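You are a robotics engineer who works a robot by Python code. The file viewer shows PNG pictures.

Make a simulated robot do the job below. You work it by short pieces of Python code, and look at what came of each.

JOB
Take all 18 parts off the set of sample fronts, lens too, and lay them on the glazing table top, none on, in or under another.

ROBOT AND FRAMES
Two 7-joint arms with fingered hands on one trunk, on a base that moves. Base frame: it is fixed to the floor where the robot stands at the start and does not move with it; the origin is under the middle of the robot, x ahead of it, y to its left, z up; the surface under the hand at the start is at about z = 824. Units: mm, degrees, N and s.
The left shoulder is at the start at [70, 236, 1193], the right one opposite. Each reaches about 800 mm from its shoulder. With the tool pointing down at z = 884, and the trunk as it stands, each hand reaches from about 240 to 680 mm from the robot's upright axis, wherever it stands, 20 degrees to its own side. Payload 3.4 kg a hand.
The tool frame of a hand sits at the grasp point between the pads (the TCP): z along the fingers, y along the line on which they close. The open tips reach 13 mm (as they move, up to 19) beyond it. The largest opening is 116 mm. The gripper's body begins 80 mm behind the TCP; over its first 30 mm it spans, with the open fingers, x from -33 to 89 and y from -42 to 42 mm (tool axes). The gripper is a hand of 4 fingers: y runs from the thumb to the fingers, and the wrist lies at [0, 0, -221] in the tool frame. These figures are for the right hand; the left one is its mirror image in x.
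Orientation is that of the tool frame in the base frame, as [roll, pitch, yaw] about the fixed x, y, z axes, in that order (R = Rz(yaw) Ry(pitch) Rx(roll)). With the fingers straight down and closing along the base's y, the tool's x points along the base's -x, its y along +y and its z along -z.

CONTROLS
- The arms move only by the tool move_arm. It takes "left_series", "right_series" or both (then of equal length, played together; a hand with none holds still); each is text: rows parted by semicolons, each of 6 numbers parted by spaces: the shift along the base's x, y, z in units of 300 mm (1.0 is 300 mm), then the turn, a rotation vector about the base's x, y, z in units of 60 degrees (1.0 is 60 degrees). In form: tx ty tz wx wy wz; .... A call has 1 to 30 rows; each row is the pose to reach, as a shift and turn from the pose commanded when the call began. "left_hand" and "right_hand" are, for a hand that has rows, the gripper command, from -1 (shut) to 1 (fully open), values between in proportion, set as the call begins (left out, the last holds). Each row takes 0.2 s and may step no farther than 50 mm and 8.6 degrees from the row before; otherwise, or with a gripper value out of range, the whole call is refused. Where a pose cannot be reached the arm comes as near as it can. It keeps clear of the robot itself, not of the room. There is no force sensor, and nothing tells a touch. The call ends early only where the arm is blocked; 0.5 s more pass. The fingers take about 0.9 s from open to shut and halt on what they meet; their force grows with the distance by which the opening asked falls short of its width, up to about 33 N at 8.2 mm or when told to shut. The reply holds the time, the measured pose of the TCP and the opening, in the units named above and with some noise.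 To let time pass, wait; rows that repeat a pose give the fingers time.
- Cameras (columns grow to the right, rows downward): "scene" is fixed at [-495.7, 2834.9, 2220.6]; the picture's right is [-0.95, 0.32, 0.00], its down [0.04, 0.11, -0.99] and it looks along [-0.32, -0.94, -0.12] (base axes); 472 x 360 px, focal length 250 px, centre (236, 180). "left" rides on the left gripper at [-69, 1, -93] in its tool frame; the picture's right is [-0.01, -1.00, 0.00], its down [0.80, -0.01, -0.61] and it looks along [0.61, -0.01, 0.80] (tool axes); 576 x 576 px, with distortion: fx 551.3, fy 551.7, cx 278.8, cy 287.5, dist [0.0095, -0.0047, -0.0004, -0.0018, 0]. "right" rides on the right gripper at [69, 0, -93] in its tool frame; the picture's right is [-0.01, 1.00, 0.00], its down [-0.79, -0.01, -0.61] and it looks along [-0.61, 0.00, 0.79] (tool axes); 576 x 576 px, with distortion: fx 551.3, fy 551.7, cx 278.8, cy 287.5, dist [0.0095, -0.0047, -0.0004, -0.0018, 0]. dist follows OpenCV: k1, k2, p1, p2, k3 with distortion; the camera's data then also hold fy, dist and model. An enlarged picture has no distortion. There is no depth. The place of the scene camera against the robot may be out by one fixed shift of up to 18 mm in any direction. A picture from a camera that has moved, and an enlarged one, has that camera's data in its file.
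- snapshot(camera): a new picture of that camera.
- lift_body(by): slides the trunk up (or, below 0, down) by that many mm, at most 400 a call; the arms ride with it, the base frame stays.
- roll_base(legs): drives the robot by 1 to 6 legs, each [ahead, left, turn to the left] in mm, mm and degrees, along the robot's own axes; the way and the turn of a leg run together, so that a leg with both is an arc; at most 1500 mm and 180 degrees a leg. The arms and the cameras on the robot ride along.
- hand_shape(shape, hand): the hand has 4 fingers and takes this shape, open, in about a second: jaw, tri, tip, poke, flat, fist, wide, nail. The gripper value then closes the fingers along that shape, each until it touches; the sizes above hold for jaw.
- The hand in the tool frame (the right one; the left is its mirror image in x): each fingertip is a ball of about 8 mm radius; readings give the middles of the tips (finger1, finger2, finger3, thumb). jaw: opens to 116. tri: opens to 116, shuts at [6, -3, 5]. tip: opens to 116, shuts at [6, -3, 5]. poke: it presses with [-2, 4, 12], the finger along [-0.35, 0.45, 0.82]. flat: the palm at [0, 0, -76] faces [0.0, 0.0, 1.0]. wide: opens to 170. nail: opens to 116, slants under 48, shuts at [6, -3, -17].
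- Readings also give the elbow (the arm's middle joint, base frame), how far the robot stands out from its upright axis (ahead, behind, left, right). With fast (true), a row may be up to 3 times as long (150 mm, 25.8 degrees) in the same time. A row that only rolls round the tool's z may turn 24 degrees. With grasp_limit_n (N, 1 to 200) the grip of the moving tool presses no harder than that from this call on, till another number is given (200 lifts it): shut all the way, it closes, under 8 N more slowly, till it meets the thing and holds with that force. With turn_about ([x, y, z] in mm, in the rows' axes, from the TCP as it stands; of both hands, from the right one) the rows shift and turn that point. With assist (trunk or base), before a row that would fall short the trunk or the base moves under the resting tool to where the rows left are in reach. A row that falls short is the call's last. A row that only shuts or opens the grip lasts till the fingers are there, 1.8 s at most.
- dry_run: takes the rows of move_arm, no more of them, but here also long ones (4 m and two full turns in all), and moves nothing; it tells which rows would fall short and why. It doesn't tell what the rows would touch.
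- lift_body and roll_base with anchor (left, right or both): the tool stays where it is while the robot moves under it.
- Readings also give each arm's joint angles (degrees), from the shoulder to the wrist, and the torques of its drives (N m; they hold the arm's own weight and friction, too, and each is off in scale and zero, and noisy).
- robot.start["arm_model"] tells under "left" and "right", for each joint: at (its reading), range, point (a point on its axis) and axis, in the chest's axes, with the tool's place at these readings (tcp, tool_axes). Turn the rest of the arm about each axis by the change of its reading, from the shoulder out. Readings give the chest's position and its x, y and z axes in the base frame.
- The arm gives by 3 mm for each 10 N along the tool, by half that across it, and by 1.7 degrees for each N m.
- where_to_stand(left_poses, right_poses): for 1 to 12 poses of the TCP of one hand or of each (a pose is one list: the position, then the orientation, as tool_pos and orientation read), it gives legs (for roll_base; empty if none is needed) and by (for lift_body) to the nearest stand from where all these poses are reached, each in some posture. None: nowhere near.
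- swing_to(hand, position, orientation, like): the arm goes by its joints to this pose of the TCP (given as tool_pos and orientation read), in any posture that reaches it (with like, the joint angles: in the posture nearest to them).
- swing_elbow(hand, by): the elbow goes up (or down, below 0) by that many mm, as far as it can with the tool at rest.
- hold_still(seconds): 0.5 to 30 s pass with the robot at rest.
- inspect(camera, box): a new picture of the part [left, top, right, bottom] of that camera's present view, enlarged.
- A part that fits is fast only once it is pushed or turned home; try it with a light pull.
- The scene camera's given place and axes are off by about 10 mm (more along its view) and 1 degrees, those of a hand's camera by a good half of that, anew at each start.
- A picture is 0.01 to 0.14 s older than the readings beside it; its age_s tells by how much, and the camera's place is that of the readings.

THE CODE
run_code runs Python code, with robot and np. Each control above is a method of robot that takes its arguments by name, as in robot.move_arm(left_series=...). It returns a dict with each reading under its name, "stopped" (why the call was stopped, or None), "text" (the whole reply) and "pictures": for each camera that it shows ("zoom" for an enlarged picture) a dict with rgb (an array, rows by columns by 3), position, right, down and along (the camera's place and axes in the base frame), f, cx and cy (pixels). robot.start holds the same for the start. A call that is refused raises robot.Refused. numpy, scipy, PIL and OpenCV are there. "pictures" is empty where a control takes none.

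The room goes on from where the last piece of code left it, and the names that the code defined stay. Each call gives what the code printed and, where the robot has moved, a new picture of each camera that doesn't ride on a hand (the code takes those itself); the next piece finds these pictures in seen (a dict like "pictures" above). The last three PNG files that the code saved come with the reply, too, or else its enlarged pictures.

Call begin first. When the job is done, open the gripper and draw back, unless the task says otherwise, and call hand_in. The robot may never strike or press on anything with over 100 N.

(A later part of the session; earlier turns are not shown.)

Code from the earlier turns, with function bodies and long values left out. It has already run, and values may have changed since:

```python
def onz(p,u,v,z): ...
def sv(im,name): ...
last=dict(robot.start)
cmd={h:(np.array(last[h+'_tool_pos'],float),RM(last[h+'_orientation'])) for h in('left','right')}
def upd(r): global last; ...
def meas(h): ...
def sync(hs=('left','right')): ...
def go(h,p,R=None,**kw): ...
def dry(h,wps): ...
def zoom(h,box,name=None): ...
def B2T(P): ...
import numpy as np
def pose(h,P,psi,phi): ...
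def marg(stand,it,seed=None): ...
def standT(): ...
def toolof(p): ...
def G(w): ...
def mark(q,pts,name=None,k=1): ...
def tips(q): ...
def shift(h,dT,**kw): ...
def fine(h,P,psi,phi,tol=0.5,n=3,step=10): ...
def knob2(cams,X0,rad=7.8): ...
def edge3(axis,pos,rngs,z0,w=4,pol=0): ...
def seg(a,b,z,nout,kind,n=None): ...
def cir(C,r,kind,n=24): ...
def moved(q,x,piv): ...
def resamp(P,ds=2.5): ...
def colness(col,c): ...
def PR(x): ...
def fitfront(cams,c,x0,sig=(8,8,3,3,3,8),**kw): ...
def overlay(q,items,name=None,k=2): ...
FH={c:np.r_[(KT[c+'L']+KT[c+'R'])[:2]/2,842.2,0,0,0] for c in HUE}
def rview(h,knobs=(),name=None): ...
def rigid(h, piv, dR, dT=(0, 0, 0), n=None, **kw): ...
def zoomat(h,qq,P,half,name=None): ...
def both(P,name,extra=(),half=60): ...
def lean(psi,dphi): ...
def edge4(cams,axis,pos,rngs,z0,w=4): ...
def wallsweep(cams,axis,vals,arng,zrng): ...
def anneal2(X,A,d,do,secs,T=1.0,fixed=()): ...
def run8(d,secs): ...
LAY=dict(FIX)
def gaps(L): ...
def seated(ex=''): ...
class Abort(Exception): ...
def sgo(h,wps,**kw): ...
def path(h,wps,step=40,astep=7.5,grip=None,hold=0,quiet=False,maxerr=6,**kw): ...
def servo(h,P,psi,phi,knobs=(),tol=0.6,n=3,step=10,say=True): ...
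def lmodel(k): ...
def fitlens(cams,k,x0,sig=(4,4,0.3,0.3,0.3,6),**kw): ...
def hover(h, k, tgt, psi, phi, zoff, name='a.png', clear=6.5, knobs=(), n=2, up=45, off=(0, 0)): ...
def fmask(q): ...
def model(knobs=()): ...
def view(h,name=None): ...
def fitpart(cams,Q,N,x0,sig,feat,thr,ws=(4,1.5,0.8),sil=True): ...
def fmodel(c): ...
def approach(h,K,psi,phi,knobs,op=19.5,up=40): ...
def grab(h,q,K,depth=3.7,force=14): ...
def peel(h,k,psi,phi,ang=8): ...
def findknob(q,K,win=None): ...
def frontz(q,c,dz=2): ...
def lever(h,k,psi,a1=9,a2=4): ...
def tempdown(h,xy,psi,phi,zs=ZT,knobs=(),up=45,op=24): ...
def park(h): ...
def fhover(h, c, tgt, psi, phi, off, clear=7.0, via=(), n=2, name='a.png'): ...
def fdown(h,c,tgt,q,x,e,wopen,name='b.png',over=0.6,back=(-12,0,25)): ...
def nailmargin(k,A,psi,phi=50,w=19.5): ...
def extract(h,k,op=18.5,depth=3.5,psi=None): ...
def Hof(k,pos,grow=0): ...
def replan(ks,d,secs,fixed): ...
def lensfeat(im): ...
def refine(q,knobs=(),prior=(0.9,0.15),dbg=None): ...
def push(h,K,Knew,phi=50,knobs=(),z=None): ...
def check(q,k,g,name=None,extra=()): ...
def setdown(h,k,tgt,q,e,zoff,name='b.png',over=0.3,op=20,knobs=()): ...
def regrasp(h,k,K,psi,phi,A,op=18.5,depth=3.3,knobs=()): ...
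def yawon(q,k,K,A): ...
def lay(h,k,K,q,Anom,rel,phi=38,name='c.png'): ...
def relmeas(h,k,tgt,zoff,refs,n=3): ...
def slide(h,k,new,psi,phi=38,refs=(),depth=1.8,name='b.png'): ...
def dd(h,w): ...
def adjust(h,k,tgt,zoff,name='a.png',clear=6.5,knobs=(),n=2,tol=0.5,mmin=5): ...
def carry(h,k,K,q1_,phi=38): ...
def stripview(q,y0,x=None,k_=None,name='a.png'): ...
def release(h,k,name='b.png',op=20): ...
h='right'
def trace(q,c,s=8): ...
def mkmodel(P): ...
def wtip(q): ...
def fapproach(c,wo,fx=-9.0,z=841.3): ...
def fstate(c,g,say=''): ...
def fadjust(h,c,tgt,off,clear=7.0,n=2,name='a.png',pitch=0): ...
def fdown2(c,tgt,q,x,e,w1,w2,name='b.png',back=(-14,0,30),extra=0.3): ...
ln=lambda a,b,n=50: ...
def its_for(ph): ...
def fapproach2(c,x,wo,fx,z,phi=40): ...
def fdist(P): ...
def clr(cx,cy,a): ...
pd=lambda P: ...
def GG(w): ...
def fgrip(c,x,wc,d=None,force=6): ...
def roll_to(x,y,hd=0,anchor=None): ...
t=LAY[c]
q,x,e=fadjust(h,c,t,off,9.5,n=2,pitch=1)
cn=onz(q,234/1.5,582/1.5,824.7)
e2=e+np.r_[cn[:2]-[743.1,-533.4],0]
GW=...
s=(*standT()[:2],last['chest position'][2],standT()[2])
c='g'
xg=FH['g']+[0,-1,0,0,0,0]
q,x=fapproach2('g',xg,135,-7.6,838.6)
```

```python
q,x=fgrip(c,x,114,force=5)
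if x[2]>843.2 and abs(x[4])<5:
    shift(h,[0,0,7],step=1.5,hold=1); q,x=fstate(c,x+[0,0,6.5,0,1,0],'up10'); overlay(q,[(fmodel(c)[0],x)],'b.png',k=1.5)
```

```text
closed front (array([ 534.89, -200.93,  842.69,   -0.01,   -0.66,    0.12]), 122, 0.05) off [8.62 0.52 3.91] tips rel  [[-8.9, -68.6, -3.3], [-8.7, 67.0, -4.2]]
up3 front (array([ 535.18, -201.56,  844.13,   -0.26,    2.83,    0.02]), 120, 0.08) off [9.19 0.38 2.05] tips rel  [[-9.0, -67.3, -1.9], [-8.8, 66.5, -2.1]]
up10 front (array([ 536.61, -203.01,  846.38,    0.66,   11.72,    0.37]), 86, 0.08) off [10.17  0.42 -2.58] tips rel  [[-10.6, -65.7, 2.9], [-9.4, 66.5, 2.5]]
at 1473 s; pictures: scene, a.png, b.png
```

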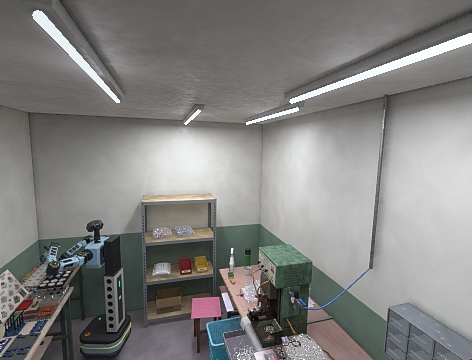

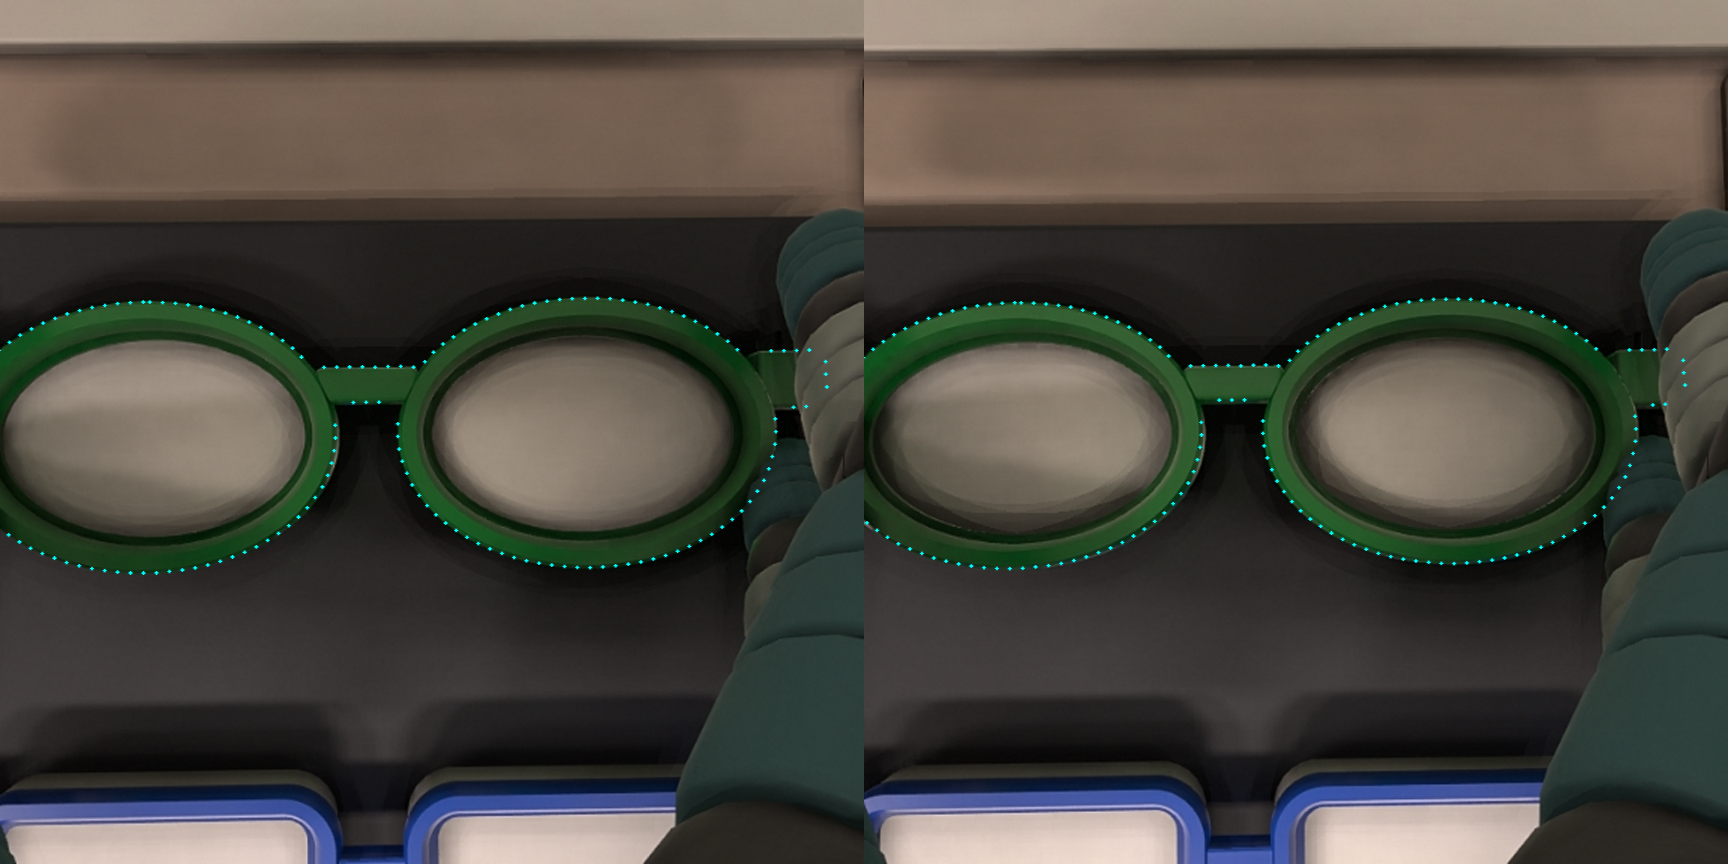

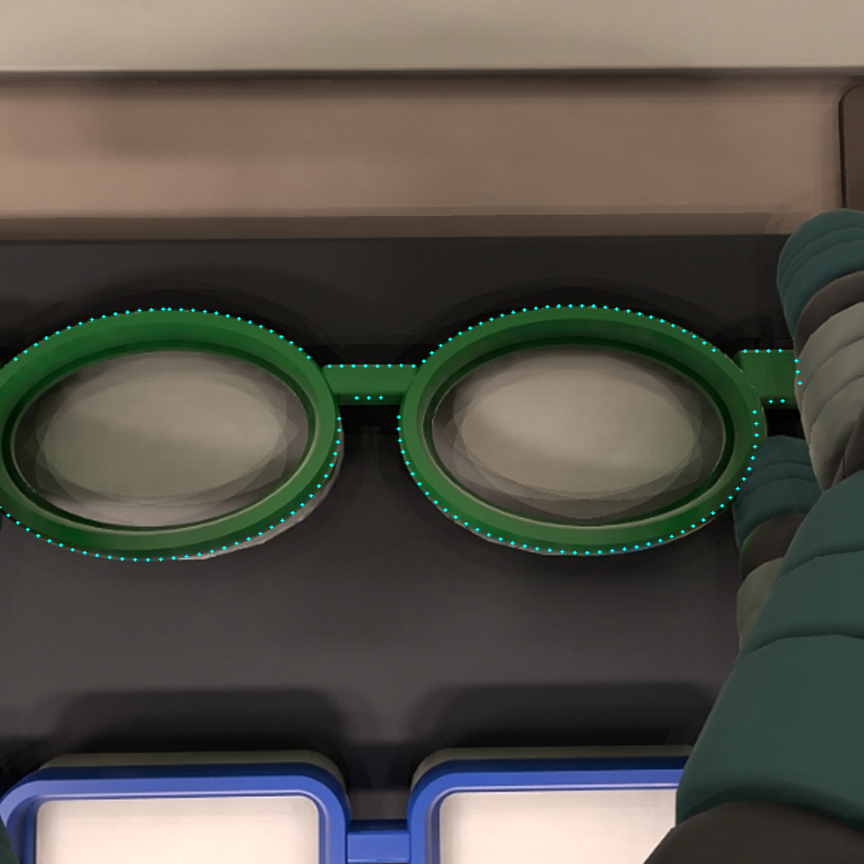

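```python
shift(h,[-0.3,1.2,-9.5],step=2,hold=1); qa,xa=fstate(c,FH['g']+[0.5,-0.5,0.5,0,1,0],'back')
go(h,cmd[h][0],grip=GW(135),hold=1,quiet=True); q,x=fstate(c,xa,'open'); shift(h,[0,0,12],step=3); shift(h,[0,0,25],step=12); q,x=fstate(c,x,'clear')
sv(np.hstack([overlay(qa,[(fmodel(c)[0],xa)],k=1.5),overlay(q,[(fmodel(c)[0],x)],k=1.5)]),'a.png')
```

```text
back front (array([ 534.54, -201.44,  844.32,   -0.15,   -3.26,    0.08]), 124, 0.05) off [9.99 0.17 3.91] tips rel  [[-10.7, -67.2, -3.2], [-10.6, 65.7, -3.6]]
open front (array([ 534.98, -202.34,  842.27,   -0.12,   -0.69,    0.05]), 136, 0.06) off [ 7.97 -0.31  3.57] tips rel  [[-11.9, -74.6, 0.3], [-12.2, 75.5, 1.3]]
clear front (array([ 534.77, -201.51,  843.11,   -0.02,   -0.62,    0.06]), 160, 0.05) off [  7.46  -1.1  -32.68] tips rel  [[-11.4, -73.8, 36.6], [-11.7, 76.3, 37.4]]
at 1481 s; pictures: scene, a.png
```

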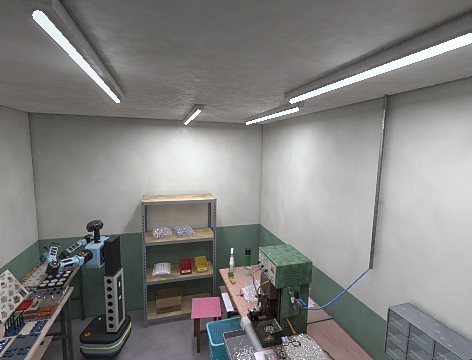

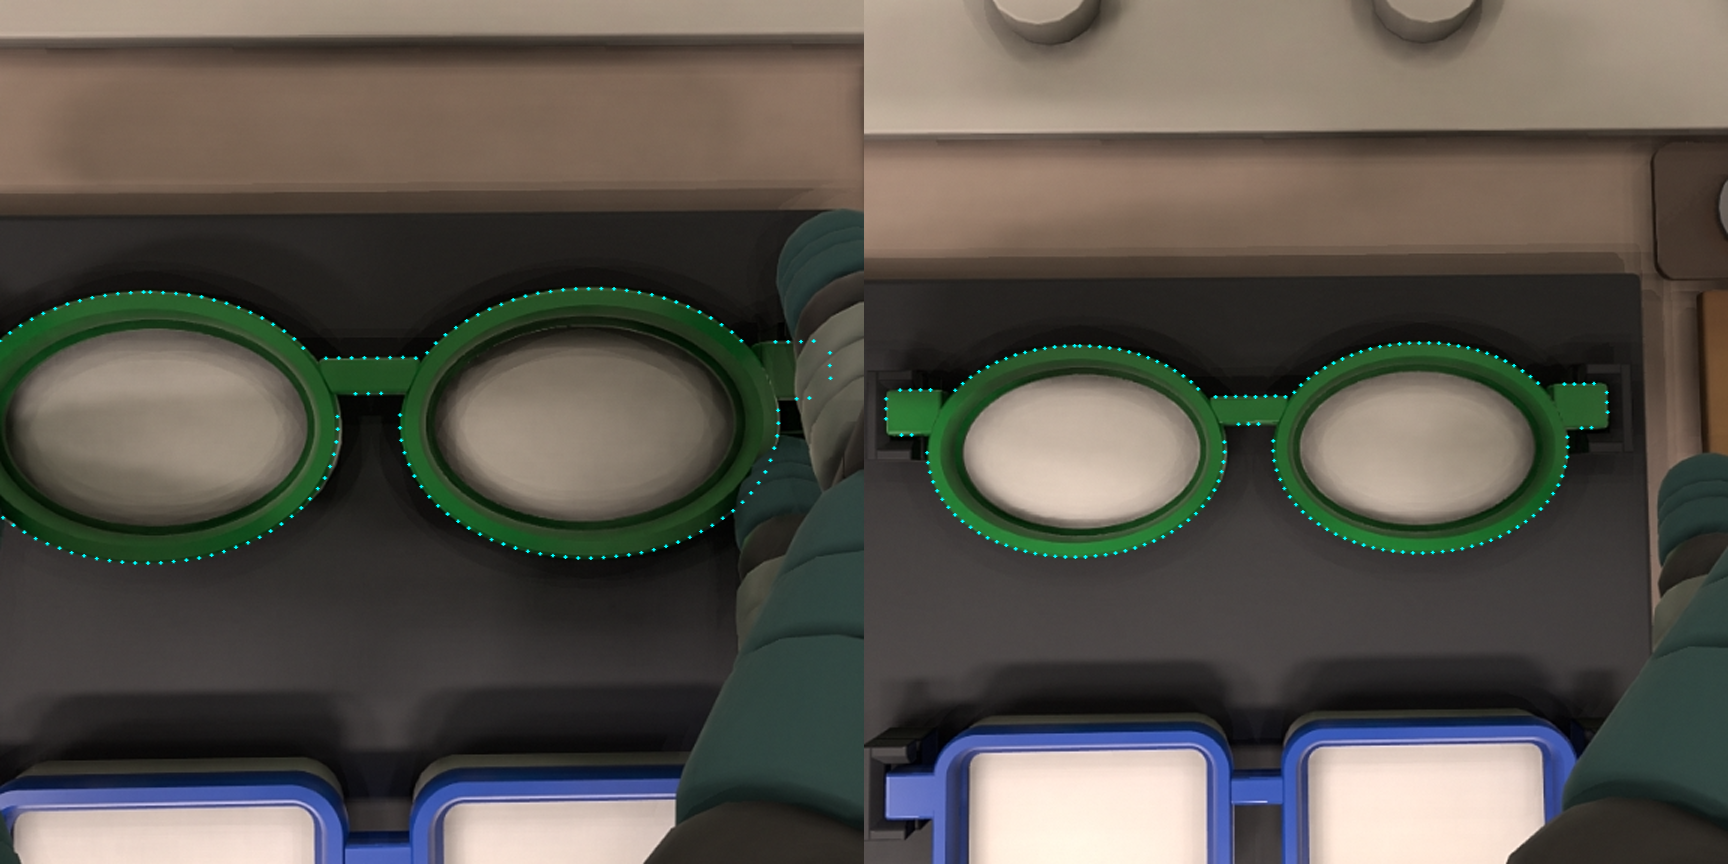

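```python
shift(h,[0,0,25],step=15); r=upd(robot.hand_shape(shape='jaw',hand='right')); sync()
def xapproach(c,x,wo,z,dx=0.0):
    h='right'; aim=lambda x,z: np.array([x[0]+dx,x[1]-19,z])
    sgo(h,[pose(h,aim(x,900),45,15),pose(h,aim(x,885),90,0)],grip=G(wo),quiet=True); sgo(h,[pose(h,aim(x,858),90,0)],step=12,quiet=True)
    q=servo(h,aim(x,858),90,0,(),n=2); f=fitfront([q],c,x,sig=(1.5,1.5,1,0.3,0.3,0.5)); print('front',f); x=f[0]; e=aim(x,z)-q['pinch']
    if f[1]<20 or np.linalg.norm(e[:2])>3: overlay(q,[(fmodel(c)[0],x)],'a.png'); raise Abort('front')
    shift(h,e,step=3,hold=1); q=rview(h); f=fitfront([q],c,x,sig=(1.5,1.5,1,0.3,0.3,0.5)); x=f[0]
    print(f,'tips',np.round(q['tT']+np.array(q['tips'])@q['RT'].T-x[:3],1).tolist(),q['fit'][:2]); overlay(q,[(fmodel(c)[0],x)],'a.png',k=1.5); return q,x
print(dd(h,[pose(h,[534,-221,900],45,15),pose(h,[534,-221,885],90,0),pose(h,[534,-221,840],90,0),pose(h,[498,-49,870],90,0),pose(h,[498,-49,845],90,0)]))
q,x=xapproach('g',np.array([534.6,-201.8,842.2,0,0,0]),47,842.2,dx=0.3)
```

```text
right hand would fall short: row 4, 5 (row 4: the arm would meet the other arm; short by 27.0 mm and 0.0 degrees; no clear posture reaches the last pose from here; it does with the base 100.0 mm ahead
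servo right pinch [ 534.71 -220.64  858.15] err [ 0.19 -0.16 -0.15] 0.27 its 1 fit 44 0.08 [ 0.53  0.44 -0.18]
front (array([ 534.92, -201.86,  842.29,   -0.14,   -0.01,   -0.04]), 114, 0.06)
(array([ 535.14, -202.52,  841.73,   -0.21,   -0.01,   -0.04]), 119, 0.07) tips [[32.8, 18.8, -1.2], [31.6, -18.2, -0.2], [-30.5, -19.1, -0.6], [-31.6, 19.8, 0.2]] (26, 0.10210119058660601)
at 1491 s; pictures: scene, a.png
```

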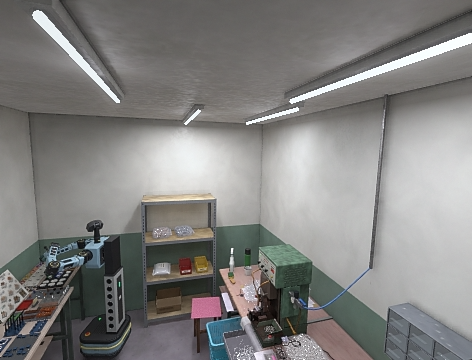

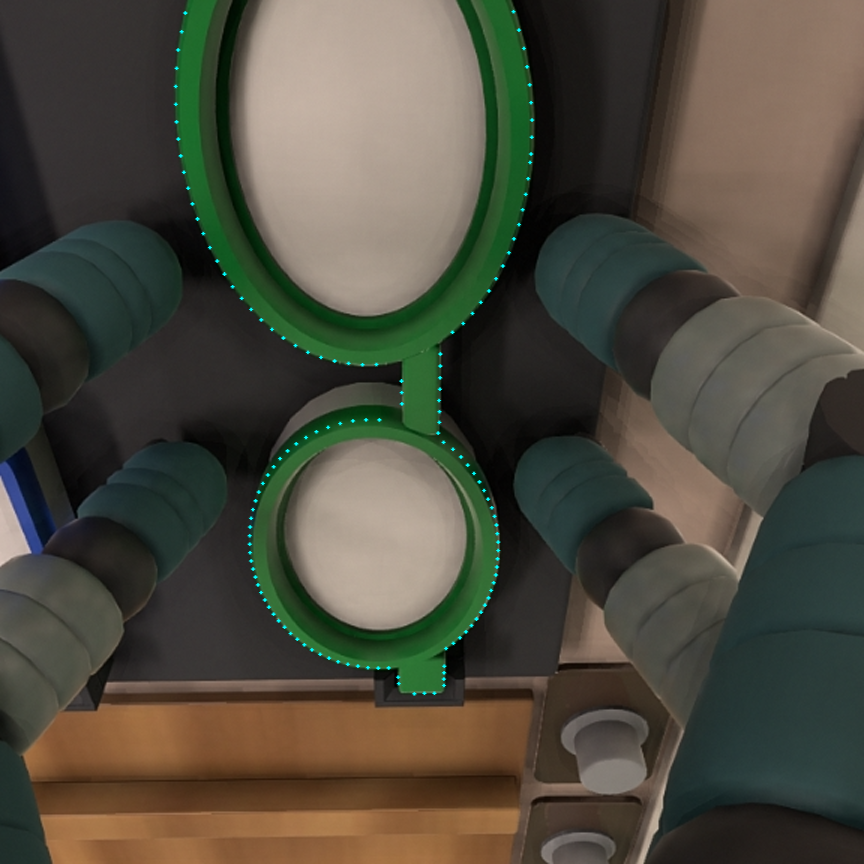

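```python
print(B2T(meas('left')[0])); sgo('left',[pose('left',[450,240,1100],0,40)],quiet=True)
print(dd(h,[pose(h,[534,-221,865],90,0),pose(h,[498,-49,865],90,0),pose(h,[498,-49,845],90,0)]))
def xstate(c,g,say=''):
    q=rview('right'); f=fitfront([q],c,g,sig=(2,2,3,1.5,2,2)); print(say,f,'tips',np.round(q['tT']+np.array(q['tips'])@q['RT'].T-f[0][:3],1).tolist(),'pinch',q['pinch']); return q,f[0]
q,x=xstate(c,x,'ready')
go(h,cmd[h][0],grip=G(26),grasp_limit_n=6,hold=1,quiet=True); qa,xa=xstate(c,x,'closed')
shift(h,[0,0,4],step=1.5,hold=1); q,x=xstate(c,xa+[0,0,3,0,0,0],'up4')
sv(np.hstack([overlay(qa,[(fmodel(c)[0],xa)],k=1.5),overlay(q,[(fmodel(c)[0],x)],k=1.5)]),'a.png')
```

```text
[ 488.42   21.8  1101.2 ]
right hand would fall short: row 2, 3 (row 2: joint 2 at its end (1 is at the shoulder); short by 7.0 mm and 0.0 degrees; no clear posture reaches the last pose from here; it does with the base 100.0 
ready (array([ 534.39, -202.71,  841.46,   -0.33,    0.2 ,    0.06]), 119, 0.07) tips [[32.7, 18.7, -1.0], [31.5, -18.3, -0.1], [-30.6, -19.2, -0.4], [-31.7, 19.7, 0.3]] pinch [ 534.77 -221.95  841.49]
closed (array([ 534.42, -202.43,  842.39,   -0.47,    0.19,    0.21]), 94, 0.06) tips [[24.4, 18.0, -1.8], [24.8, -19.4, -0.3], [-23.7, -19.4, -0.2], [-23.5, 18.1, -0.1]] pinch [ 535.5  -221.74  841.71]
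up4 (array([ 534.19, -201.75,  847.15,   -0.61,    0.15,    0.49]), 94, 0.05) tips [[24.3, 18.2, -1.7], [24.9, -19.2, -0.1], [-23.6, -19.4, -0.1], [-23.6, 18.1, -0.0]] pinch [ 535.35 -220.96  846.64]
at 1497 s; pictures: scene, a.png
```

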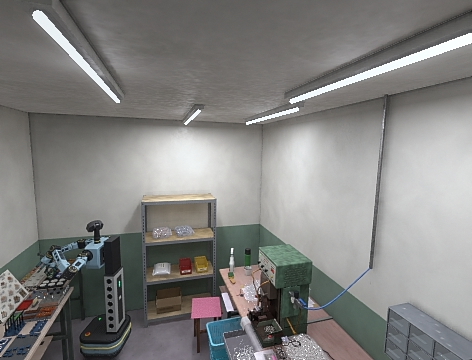

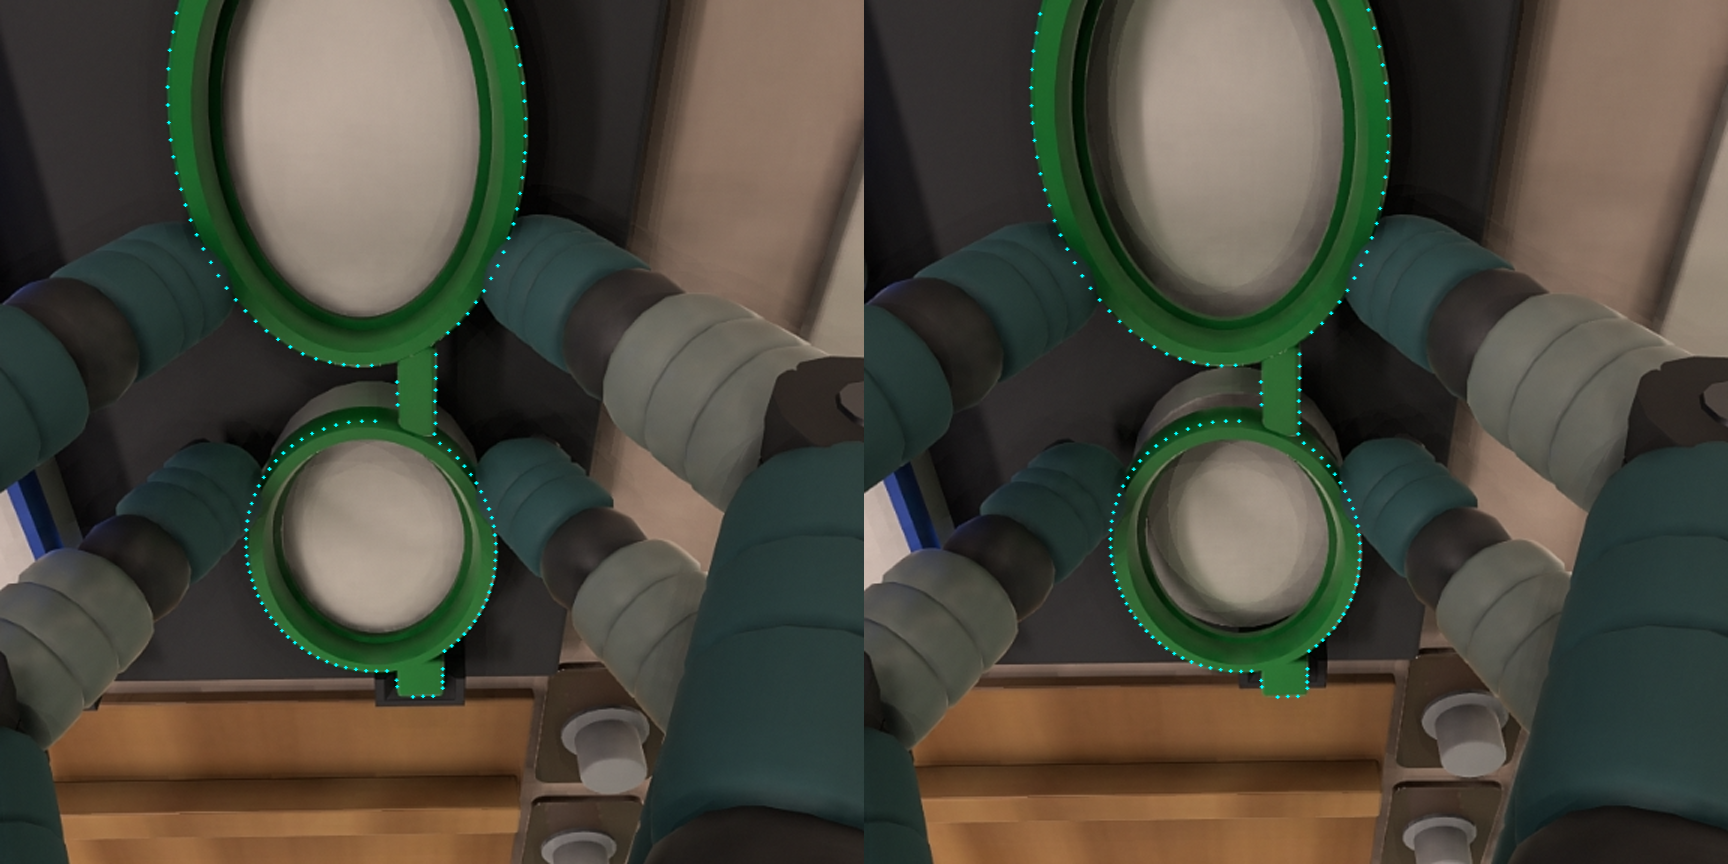

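```python
shift(h,[0,0,8],step=2); shift(h,[0,0,14],step=5)
r=roll_to(33,-80,20,anchor='right')
q,x=xstate(c,np.r_[view(h)['pinch']+[-1,19.2,0.5],0,0,0.4],'rolled'); print(last['right_joint angles'])
print(dd(h,[pose(h,[499,-49,868],90,0),pose(h,[499,-49,845],90,0)])); print(dd(h,[pose(h,[460,-221,868],90,0),pose(h,[460,-221,840],90,0),pose(h,[425,-49,868],90,0),pose(h,[425,-49,845],90,0),pose(h,[420,-30,890],0,40),pose(h,[420,-30,838],0,40)]))
overlay(q,[(fmodel(c)[0],x)],'a.png',k=1.5);
```

```text
stand [ 35.7 -79.5  20.6] None out [493.0, 263.0, 573.0, 549.0] elbow [ 386.38 -460.46 1144.7 ]
rolled (array([ 533.5 , -201.15,  868.06,   -0.35,    0.1 ,    0.57]), 96, 0.06) tips [[24.3, 18.3, -1.5], [26.5, -19.0, -1.4], [-23.6, -19.4, 0.2], [-23.6, 18.1, 0.3]] pinch [ 534.73 -220.31  867.8 ]
[94.7, 68.4, -104.5, 113.9, -92.5, 80.4, -114.5]
every row is in reach
every row is in reach
at 1506 s; pictures: scene, a.png
```

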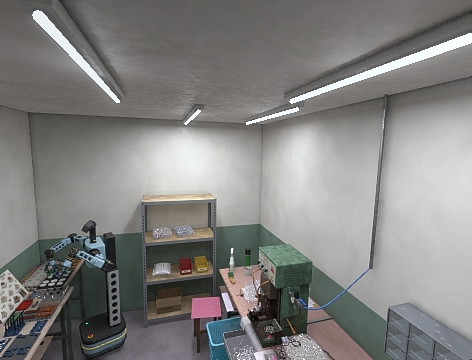

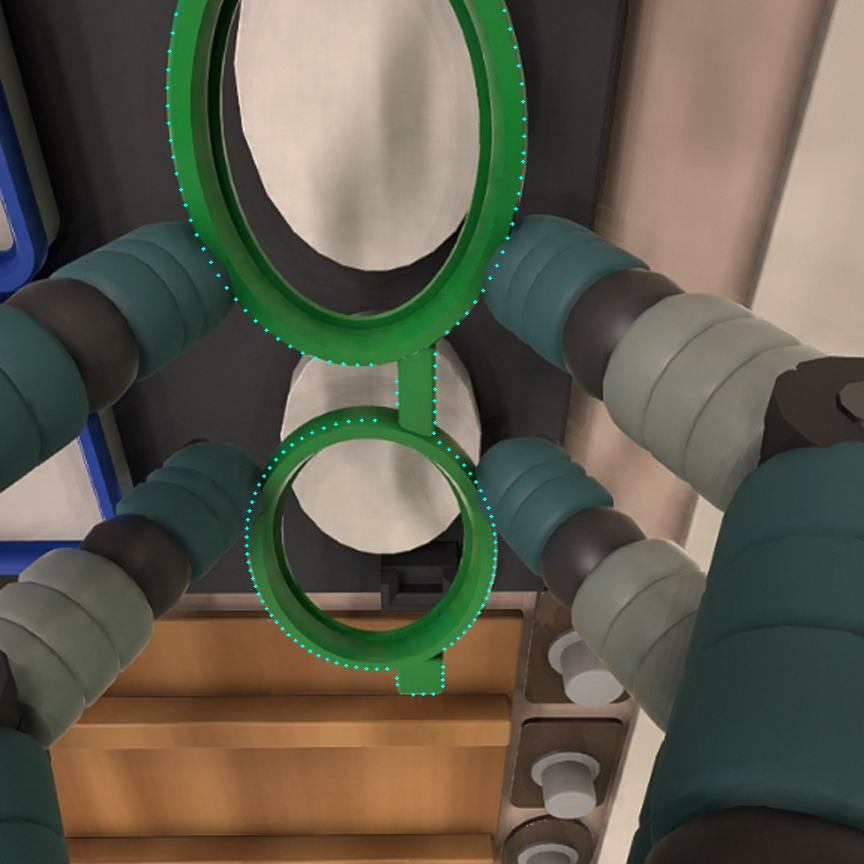

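```python
def xstage(c,x,q,tx,ty,wo):
    h='right'; off=x[:3]-q['pinch']; P=np.array([tx,ty,0])-off; P[2]=866
    sgo(h,[pose(h,P,90,0)],step=15,quiet=True); P[2]=853; sgo(h,[pose(h,P,90,0)],step=4,hold=1,quiet=True)
    q,x=xstate(c,np.r_[view(h)['pinch']+off,0,0,0.3],'hover'); e=np.array([tx-x[0],ty-x[1],846.9-q['pinch'][2]])
    if np.linalg.norm(e[:2])>4: raise Abort('off')
    shift(h,e*[.7,.7,1],step=1.5,hold=1); qa,xa=xstate(c,x+e,'down')
    go(h,cmd[h][0],grip=G(wo-8),hold=1,quiet=True); go(h,cmd[h][0],grip=G(wo),hold=1,quiet=True); shift(h,[0,0,10],step=3); shift(h,[0,0,25],step=12)
    q,x=xstate(c,np.array([tx,ty,842.2,0,0,0]),'left'); sv(np.hstack([overlay(qa,[(fmodel(c)[0],xa)],k=1.5),overlay(q,[(fmodel(c)[0],x)],k=1.5)]),'a.png'); return q,x
q,xg=xstage('g',x,q,498.5,-29.6,42)
```

```text
hover (array([499.39, -28.14, 852.65,  -0.19,  -0.01,   0.17]), 96, 0.07) tips [[24.4, 18.2, -1.1], [25.2, -18.1, -0.6], [-23.8, -19.1, 0.0], [-23.5, 18.4, 0.3]] pinch [500.44 -47.21 852.41]
Traceback (most recent call last):
  File "code180", line 9, in <module>
    q,xg=xstage('g',x,q,498.5,-29.6,42)
         ~~~~~~^^^^^^^^^^^^^^^^^^^^^^^^
  File "code180", line 6, in xstage
    shift(h,e*[.7,.7,1],step=1.5,hold=1); qa,xa=xstate(c,x+e,'down')
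                                                         ~^~
ValueError: operands could not be broadcast together with shapes (6,) (3,)
at 1513 s; pictures: scene
```

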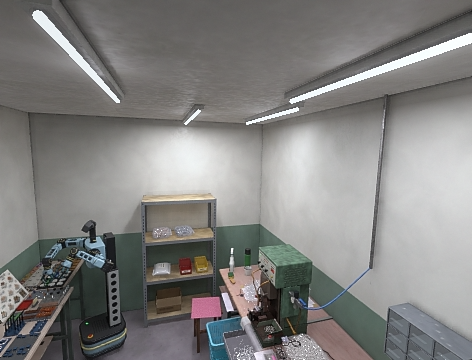

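```python
def xlet(c,tx,ty,wo):
    h='right'; qa,xa=xstate(c,np.array([tx,ty,847.2,0,0,0.2]),'down')
    if abs(qa['pinch'][2]-847)>2.5: raise Abort('height')
    go(h,cmd[h][0],grip=G(wo-7),hold=1,quiet=True); go(h,cmd[h][0],grip=G(wo),hold=1,quiet=True); shift(h,[0,0,10],step=3); shift(h,[0,0,25],step=12)
    q,x=xstate(c,np.array([tx,ty,842.2,0,0,0]),'left'); sv(np.hstack([overlay(qa,[(fmodel(c)[0],xa)],k=1.5),overlay(q,[(fmodel(c)[0],x)],k=1.5)]),'a.png'); return q,x
def xstage(c,x,q,tx,ty,wo):
    h='right'; off=x[:3]-q['pinch']; P=np.array([tx,ty,0])-off; P[2]=866
    sgo(h,[pose(h,P,90,0)],step=15,quiet=True); P[2]=853; sgo(h,[pose(h,P,90,0)],step=4,hold=1,quiet=True)
    q,x=xstate(c,np.r_[view(h)['pinch']+off,0,0,0.3],'hover'); e=np.array([tx-x[0],ty-x[1],846.9-q['pinch'][2]])
    if np.linalg.norm(e[:2])>4: raise Abort('off')
    shift(h,e*[.7,.7,1],step=1.5,hold=1); return xlet(c,tx,ty,wo)
q,xg=xlet('g',498.5,-29.6,42)
```

```text
down (array([498.95, -31.71, 847.86,  -0.31,   0.04,   0.08]), 96, 0.06) tips [[24.4, 18.2, -1.1], [25.2, -18.1, -0.6], [-23.8, -19.0, 0.2], [-23.5, 18.5, 0.4]] pinch [499.96 -50.74 847.72]
left (array([498.5 , -30.85, 841.87,  -0.66,   0.29,   1.44]), 113, 0.06) tips [[30.0, 20.1, 40.7], [29.8, -18.2, 41.3], [-27.2, -17.8, 40.9], [-27.6, 18.4, 39.2]] pinch [499.9  -48.81 882.49]
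at 1519 s; pictures: scene, a.png
```

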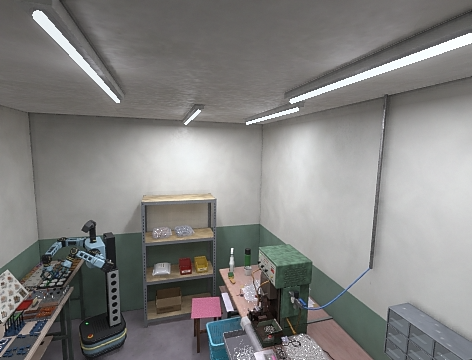

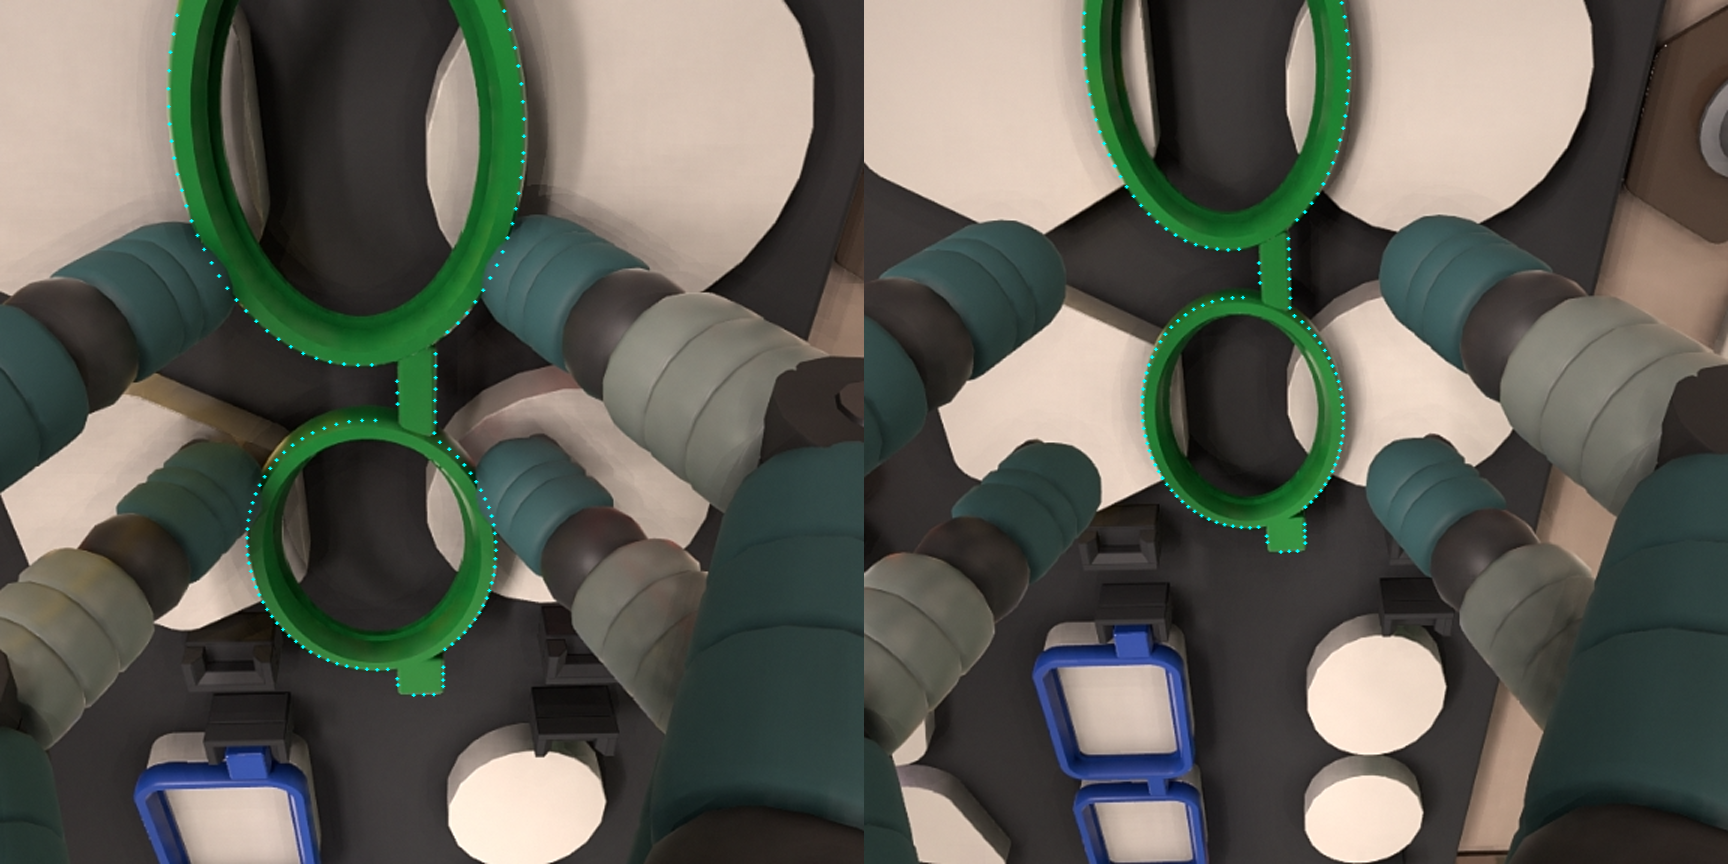

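```python
sgo(h,[pose(h,[495,-45,915],45,20),pose(h,[490,-35,905],0,40)],quiet=True); r=upd(robot.hand_shape(shape='wide',hand='right')); sync()
q,x=fapproach2('g',xg*[1,1,1,0,0,1],138,-3.6,839.0); print(last['right_fingertips'])
```

```text
servo right pinch [494.48 -31.88 858.45] err [ 0.42  0.94 -0.45] 0.25 its 2 fit 34 0.05 [0.1  0.   0.05]
front (array([498.85, -30.26, 842.24,   0.04,  -0.02,   1.45]), 149, 0.1)
ready front (array([498.68, -29.49, 842.23,  -0.16,  -0.15,   1.45]), 141, 0.09) off [ 3.79 -1.02  3.4 ] tips rel  [[-7.3, -74.8, 1.6], [-7.6, 78.4, 1.5]]
pinch [494.87 -28.57 838.82] (30, 0.06400643624423547) tips [[ 493.29 -104.43  843.81]
 [ 489.06   48.71  843.72]]
[[18.4, 76.7, -1.3], [-18.7, 75.8, -1.8], [-18.6, -77.4, -1.9], [16.9, -76.6, -2.3]]
at 1531 s; pictures: scene, a.png
```

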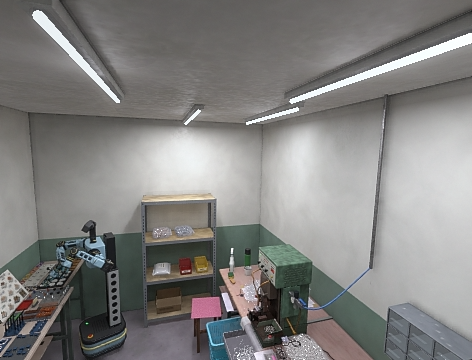

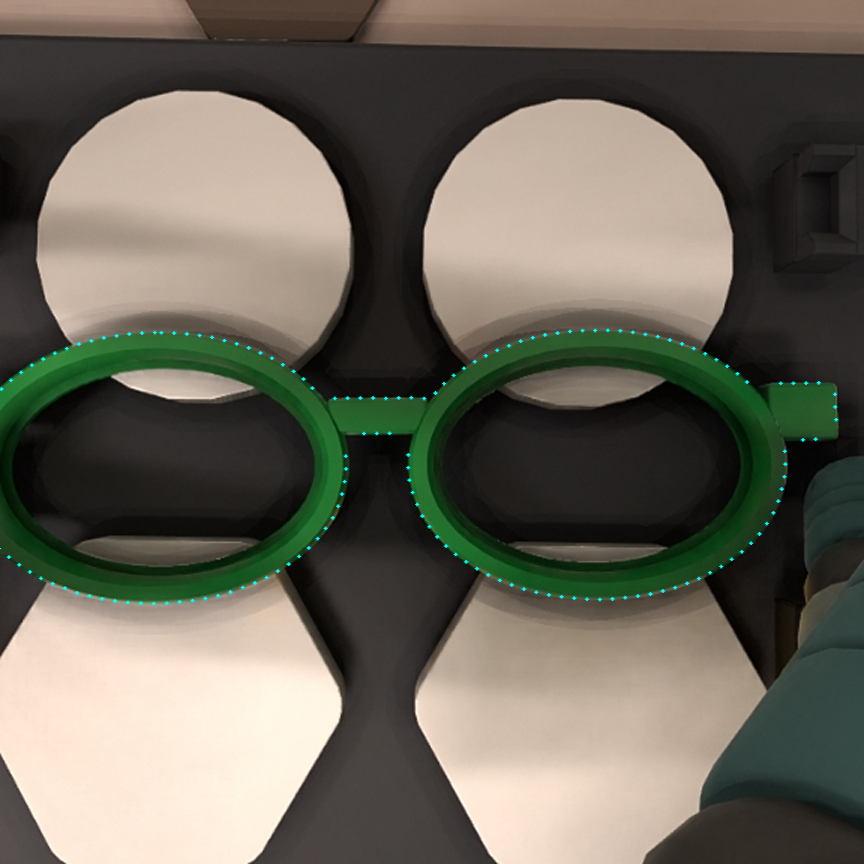

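```python
q,x=fgrip(c,x,116,d=[0.3,-1.0,0],force=7)
if x[2]>843.2 and abs(x[4])<5:
    shift(h,[0,0,4],step=1.5,hold=1); q,x=fstate(c,x+[0,0,4,0,0,0],'up7'); upd(robot.hold_still(seconds=2)); q,x=fstate(c,x,'later'); overlay(q,[(fmodel(c)[0],x)],'b.png',k=1.5)
```

```text
closed front (array([502.92, -28.62, 842.22,  -0.26,  -0.79,   1.79]), 127, 0.07) off [7.43 0.18 3.31] tips rel  [[-7.7, -68.9, -3.1], [-7.6, 67.8, -3.6]]
up3 front (array([504.48, -28.4 , 843.17,  -0.25,   1.78,   2.07]), 123, 0.08) off [8.77 0.76 2.25] tips rel  [[-9.8, -67.7, -2.0], [-8.6, 67.2, -2.6]]
at 1535 s; pictures: scene, a.png
```

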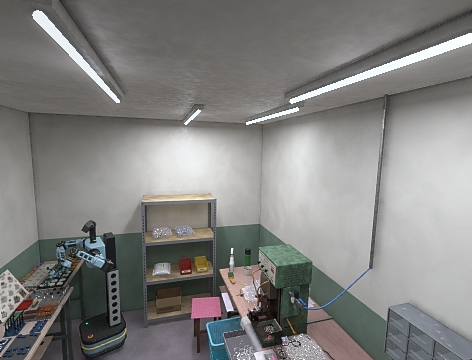

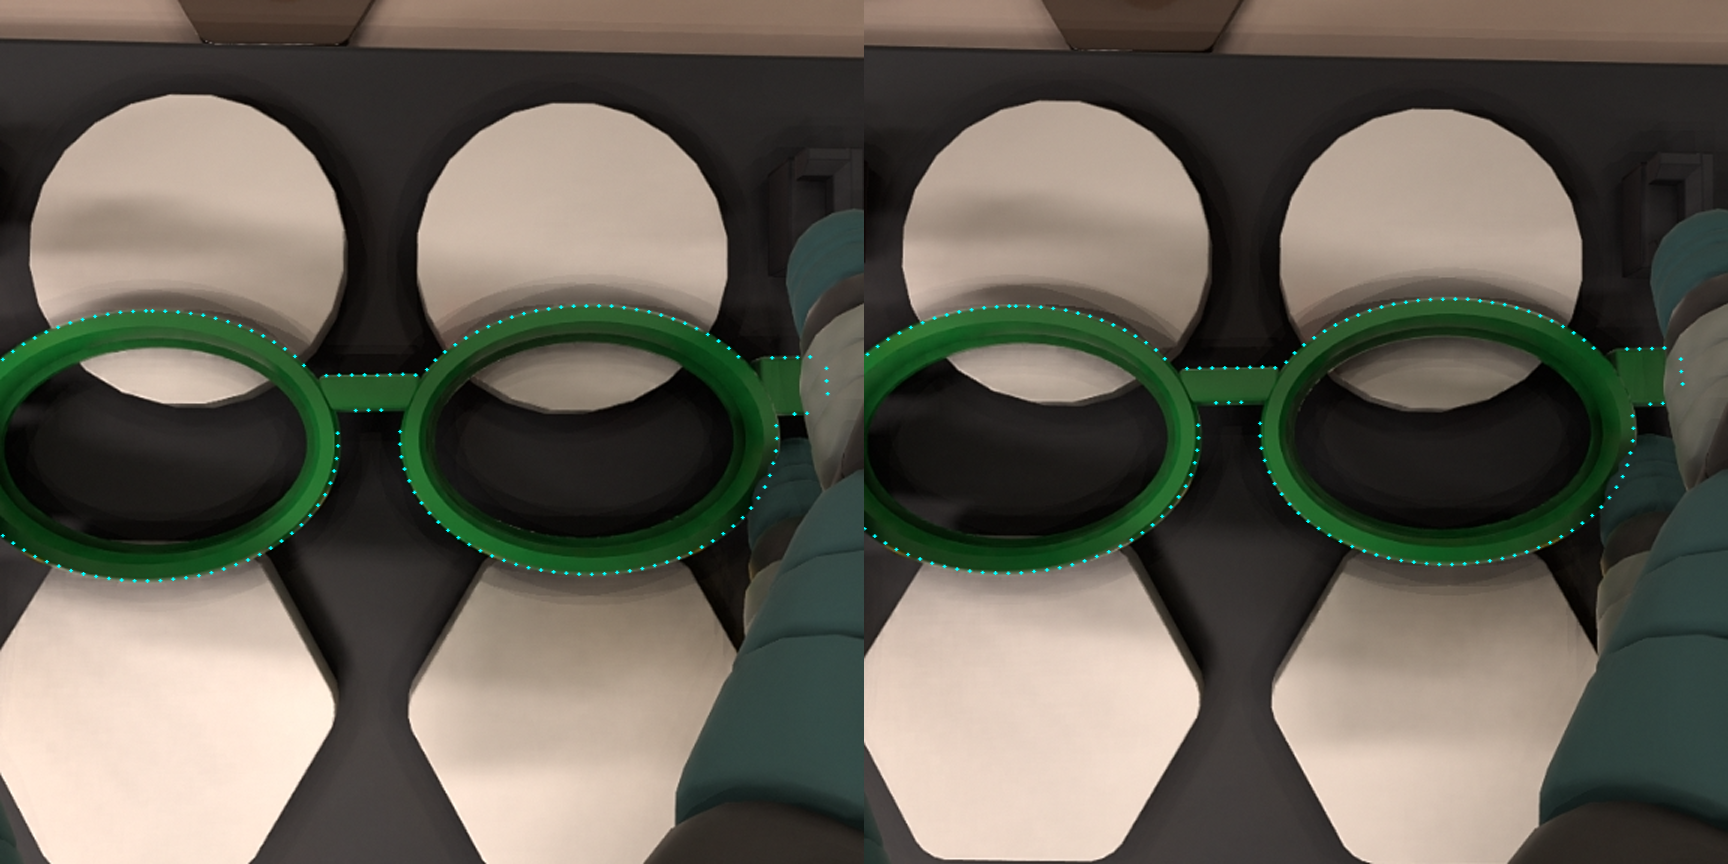

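```python
shift(h,[-4,0,-2.2],step=2.5); go(h,cmd[h][0],grip=GW(138),hold=1,quiet=True); shift(h,[0,0,12],step=3); shift(h,[0,0,25],step=12)
q,x=fstate(c,np.array([501,-28.5,842.2,0,0,2]),'left'); xg=x.copy(); overlay(q,[(fmodel(c)[0],x)],'a.png',k=1.5);
print(dry(h,[pose(h,[600,-300,890],0,0),pose(h,[637.5,-575,890],0,0),pose(h,[637.5,-575,829],0,0)])[:500])
s=(*standT()[:2],last['chest position'][2],standT()[2])
for it in[(h,[637.5,-575,829],0,0),(h,[637.5,-575,829],0,15),(h,[675.5,-575,829],180,0)]: print(it[1:],marg(s,it,np.array([90,65,-100,60,-100,80,-30.])))
```

```text
left front (array([497.75, -30.49, 842.75,   0.07,   0.71,   1.94]), 155, 0.1) off [  7.45  -0.75 -33.52] tips rel  [[-11.6, -75.9, 38.5], [-10.7, 77.6, 38.2]]
every row is in reach
right fingertips at the last pose, as now bent (base frame): [[644.0, -683.0, 835.0], [606.0, -682.0, 835.0], [613.0, -528.0, 835.0], [650.0, -530.0, 835.0]]
([637.5, -575, 829], 0, 0) (np.float64(26.814838818486272), array([  73.37,   66.74,  -84.84,   28.81,  -84.24,   79.58, -108.14]), array([ 386.19, -454.78, 1107.82]))
([637.5, -575, 829], 0, 15) (np.float64(55.026770043944275), array([ 64.95,  87.38, -81.75,  61.92, -81.18,  59.97, -96.57]), array([ 312.51, -516.53, 1129.99]))
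([675.5, -575, 829], 180, 0) (np.float64(35.50922415428131), array([ 71.83,  71.79, -83.93,  37.51, -84.5 ,  78.9 ,  75.48]), array([ 369.89, -472.55, 1111.5 ]))
at 1540 s; pictures: scene, a.png
```

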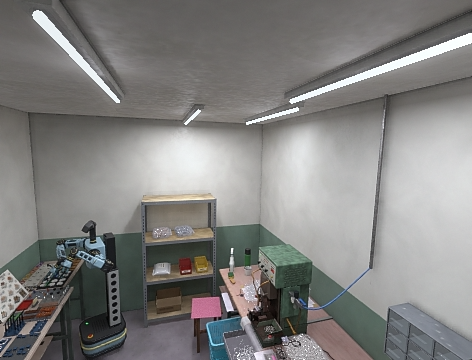

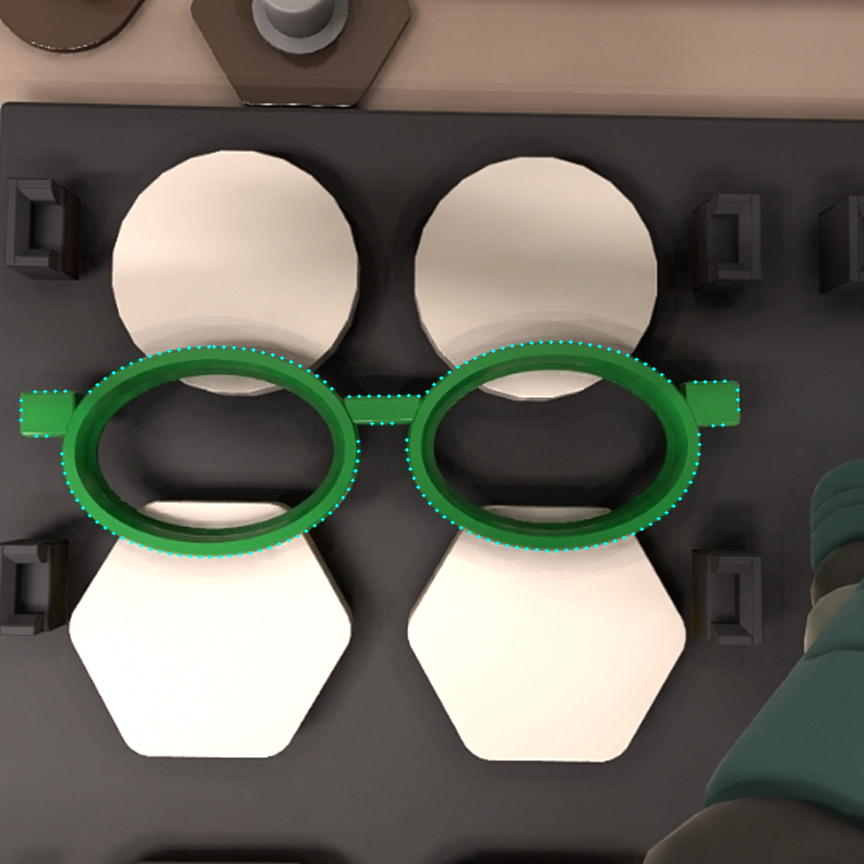

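```python
q,x=fapproach2('g',xg*[1,1,1,0,0,1],138,-4.2,840.6)
go(h,cmd[h][0],grip=GW(130),hold=1,quiet=True); q,x=fstate(c,x,'near'); print(last['right_fingertips']); overlay(q,[(fmodel(c)[0],x)],'a.png',k=1.5);
z=zoom('right',[430,220,576,366],'b.png')
```

```text
servo right pinch [493.26 -30.43 857.9 ] err [ 0.3 -0.2  0.1] 0.35 its 1 fit 35 0.06 [-0.45  0.   -0.21]
front (array([498.05, -30.11, 841.91,  -0.03,  -0.03,   1.94]), 152, 0.09)
ready front (array([498.06, -30.92, 841.68,  -0.26,  -0.28,   1.92]), 142, 0.08) off [ 4.03 -0.35  0.88] tips rel  [[-7.5, -76.3, 4.3], [-8.0, 77.2, 3.7]]
pinch [494.03 -30.71 840.81] (31, 0.04949790712071589) tips [[ 493.13 -107.46  845.96]
 [ 487.5    45.93  845.36]]
near front (array([498.04, -30.92, 841.7 ,  -0.27,  -0.17,   1.92]), 142, 0.09) off [ 3.98 -0.36  0.89] tips rel  [[-6.3, -72.0, 2.6], [-6.4, 73.5, 1.1]]
[[18.7, 72.1, 0.4], [-18.8, 72.4, 0.3], [-19.3, -73.1, 1.1], [18.2, -72.2, 0.7]]
at 1548 s; pictures: scene, a.png, b.png
```

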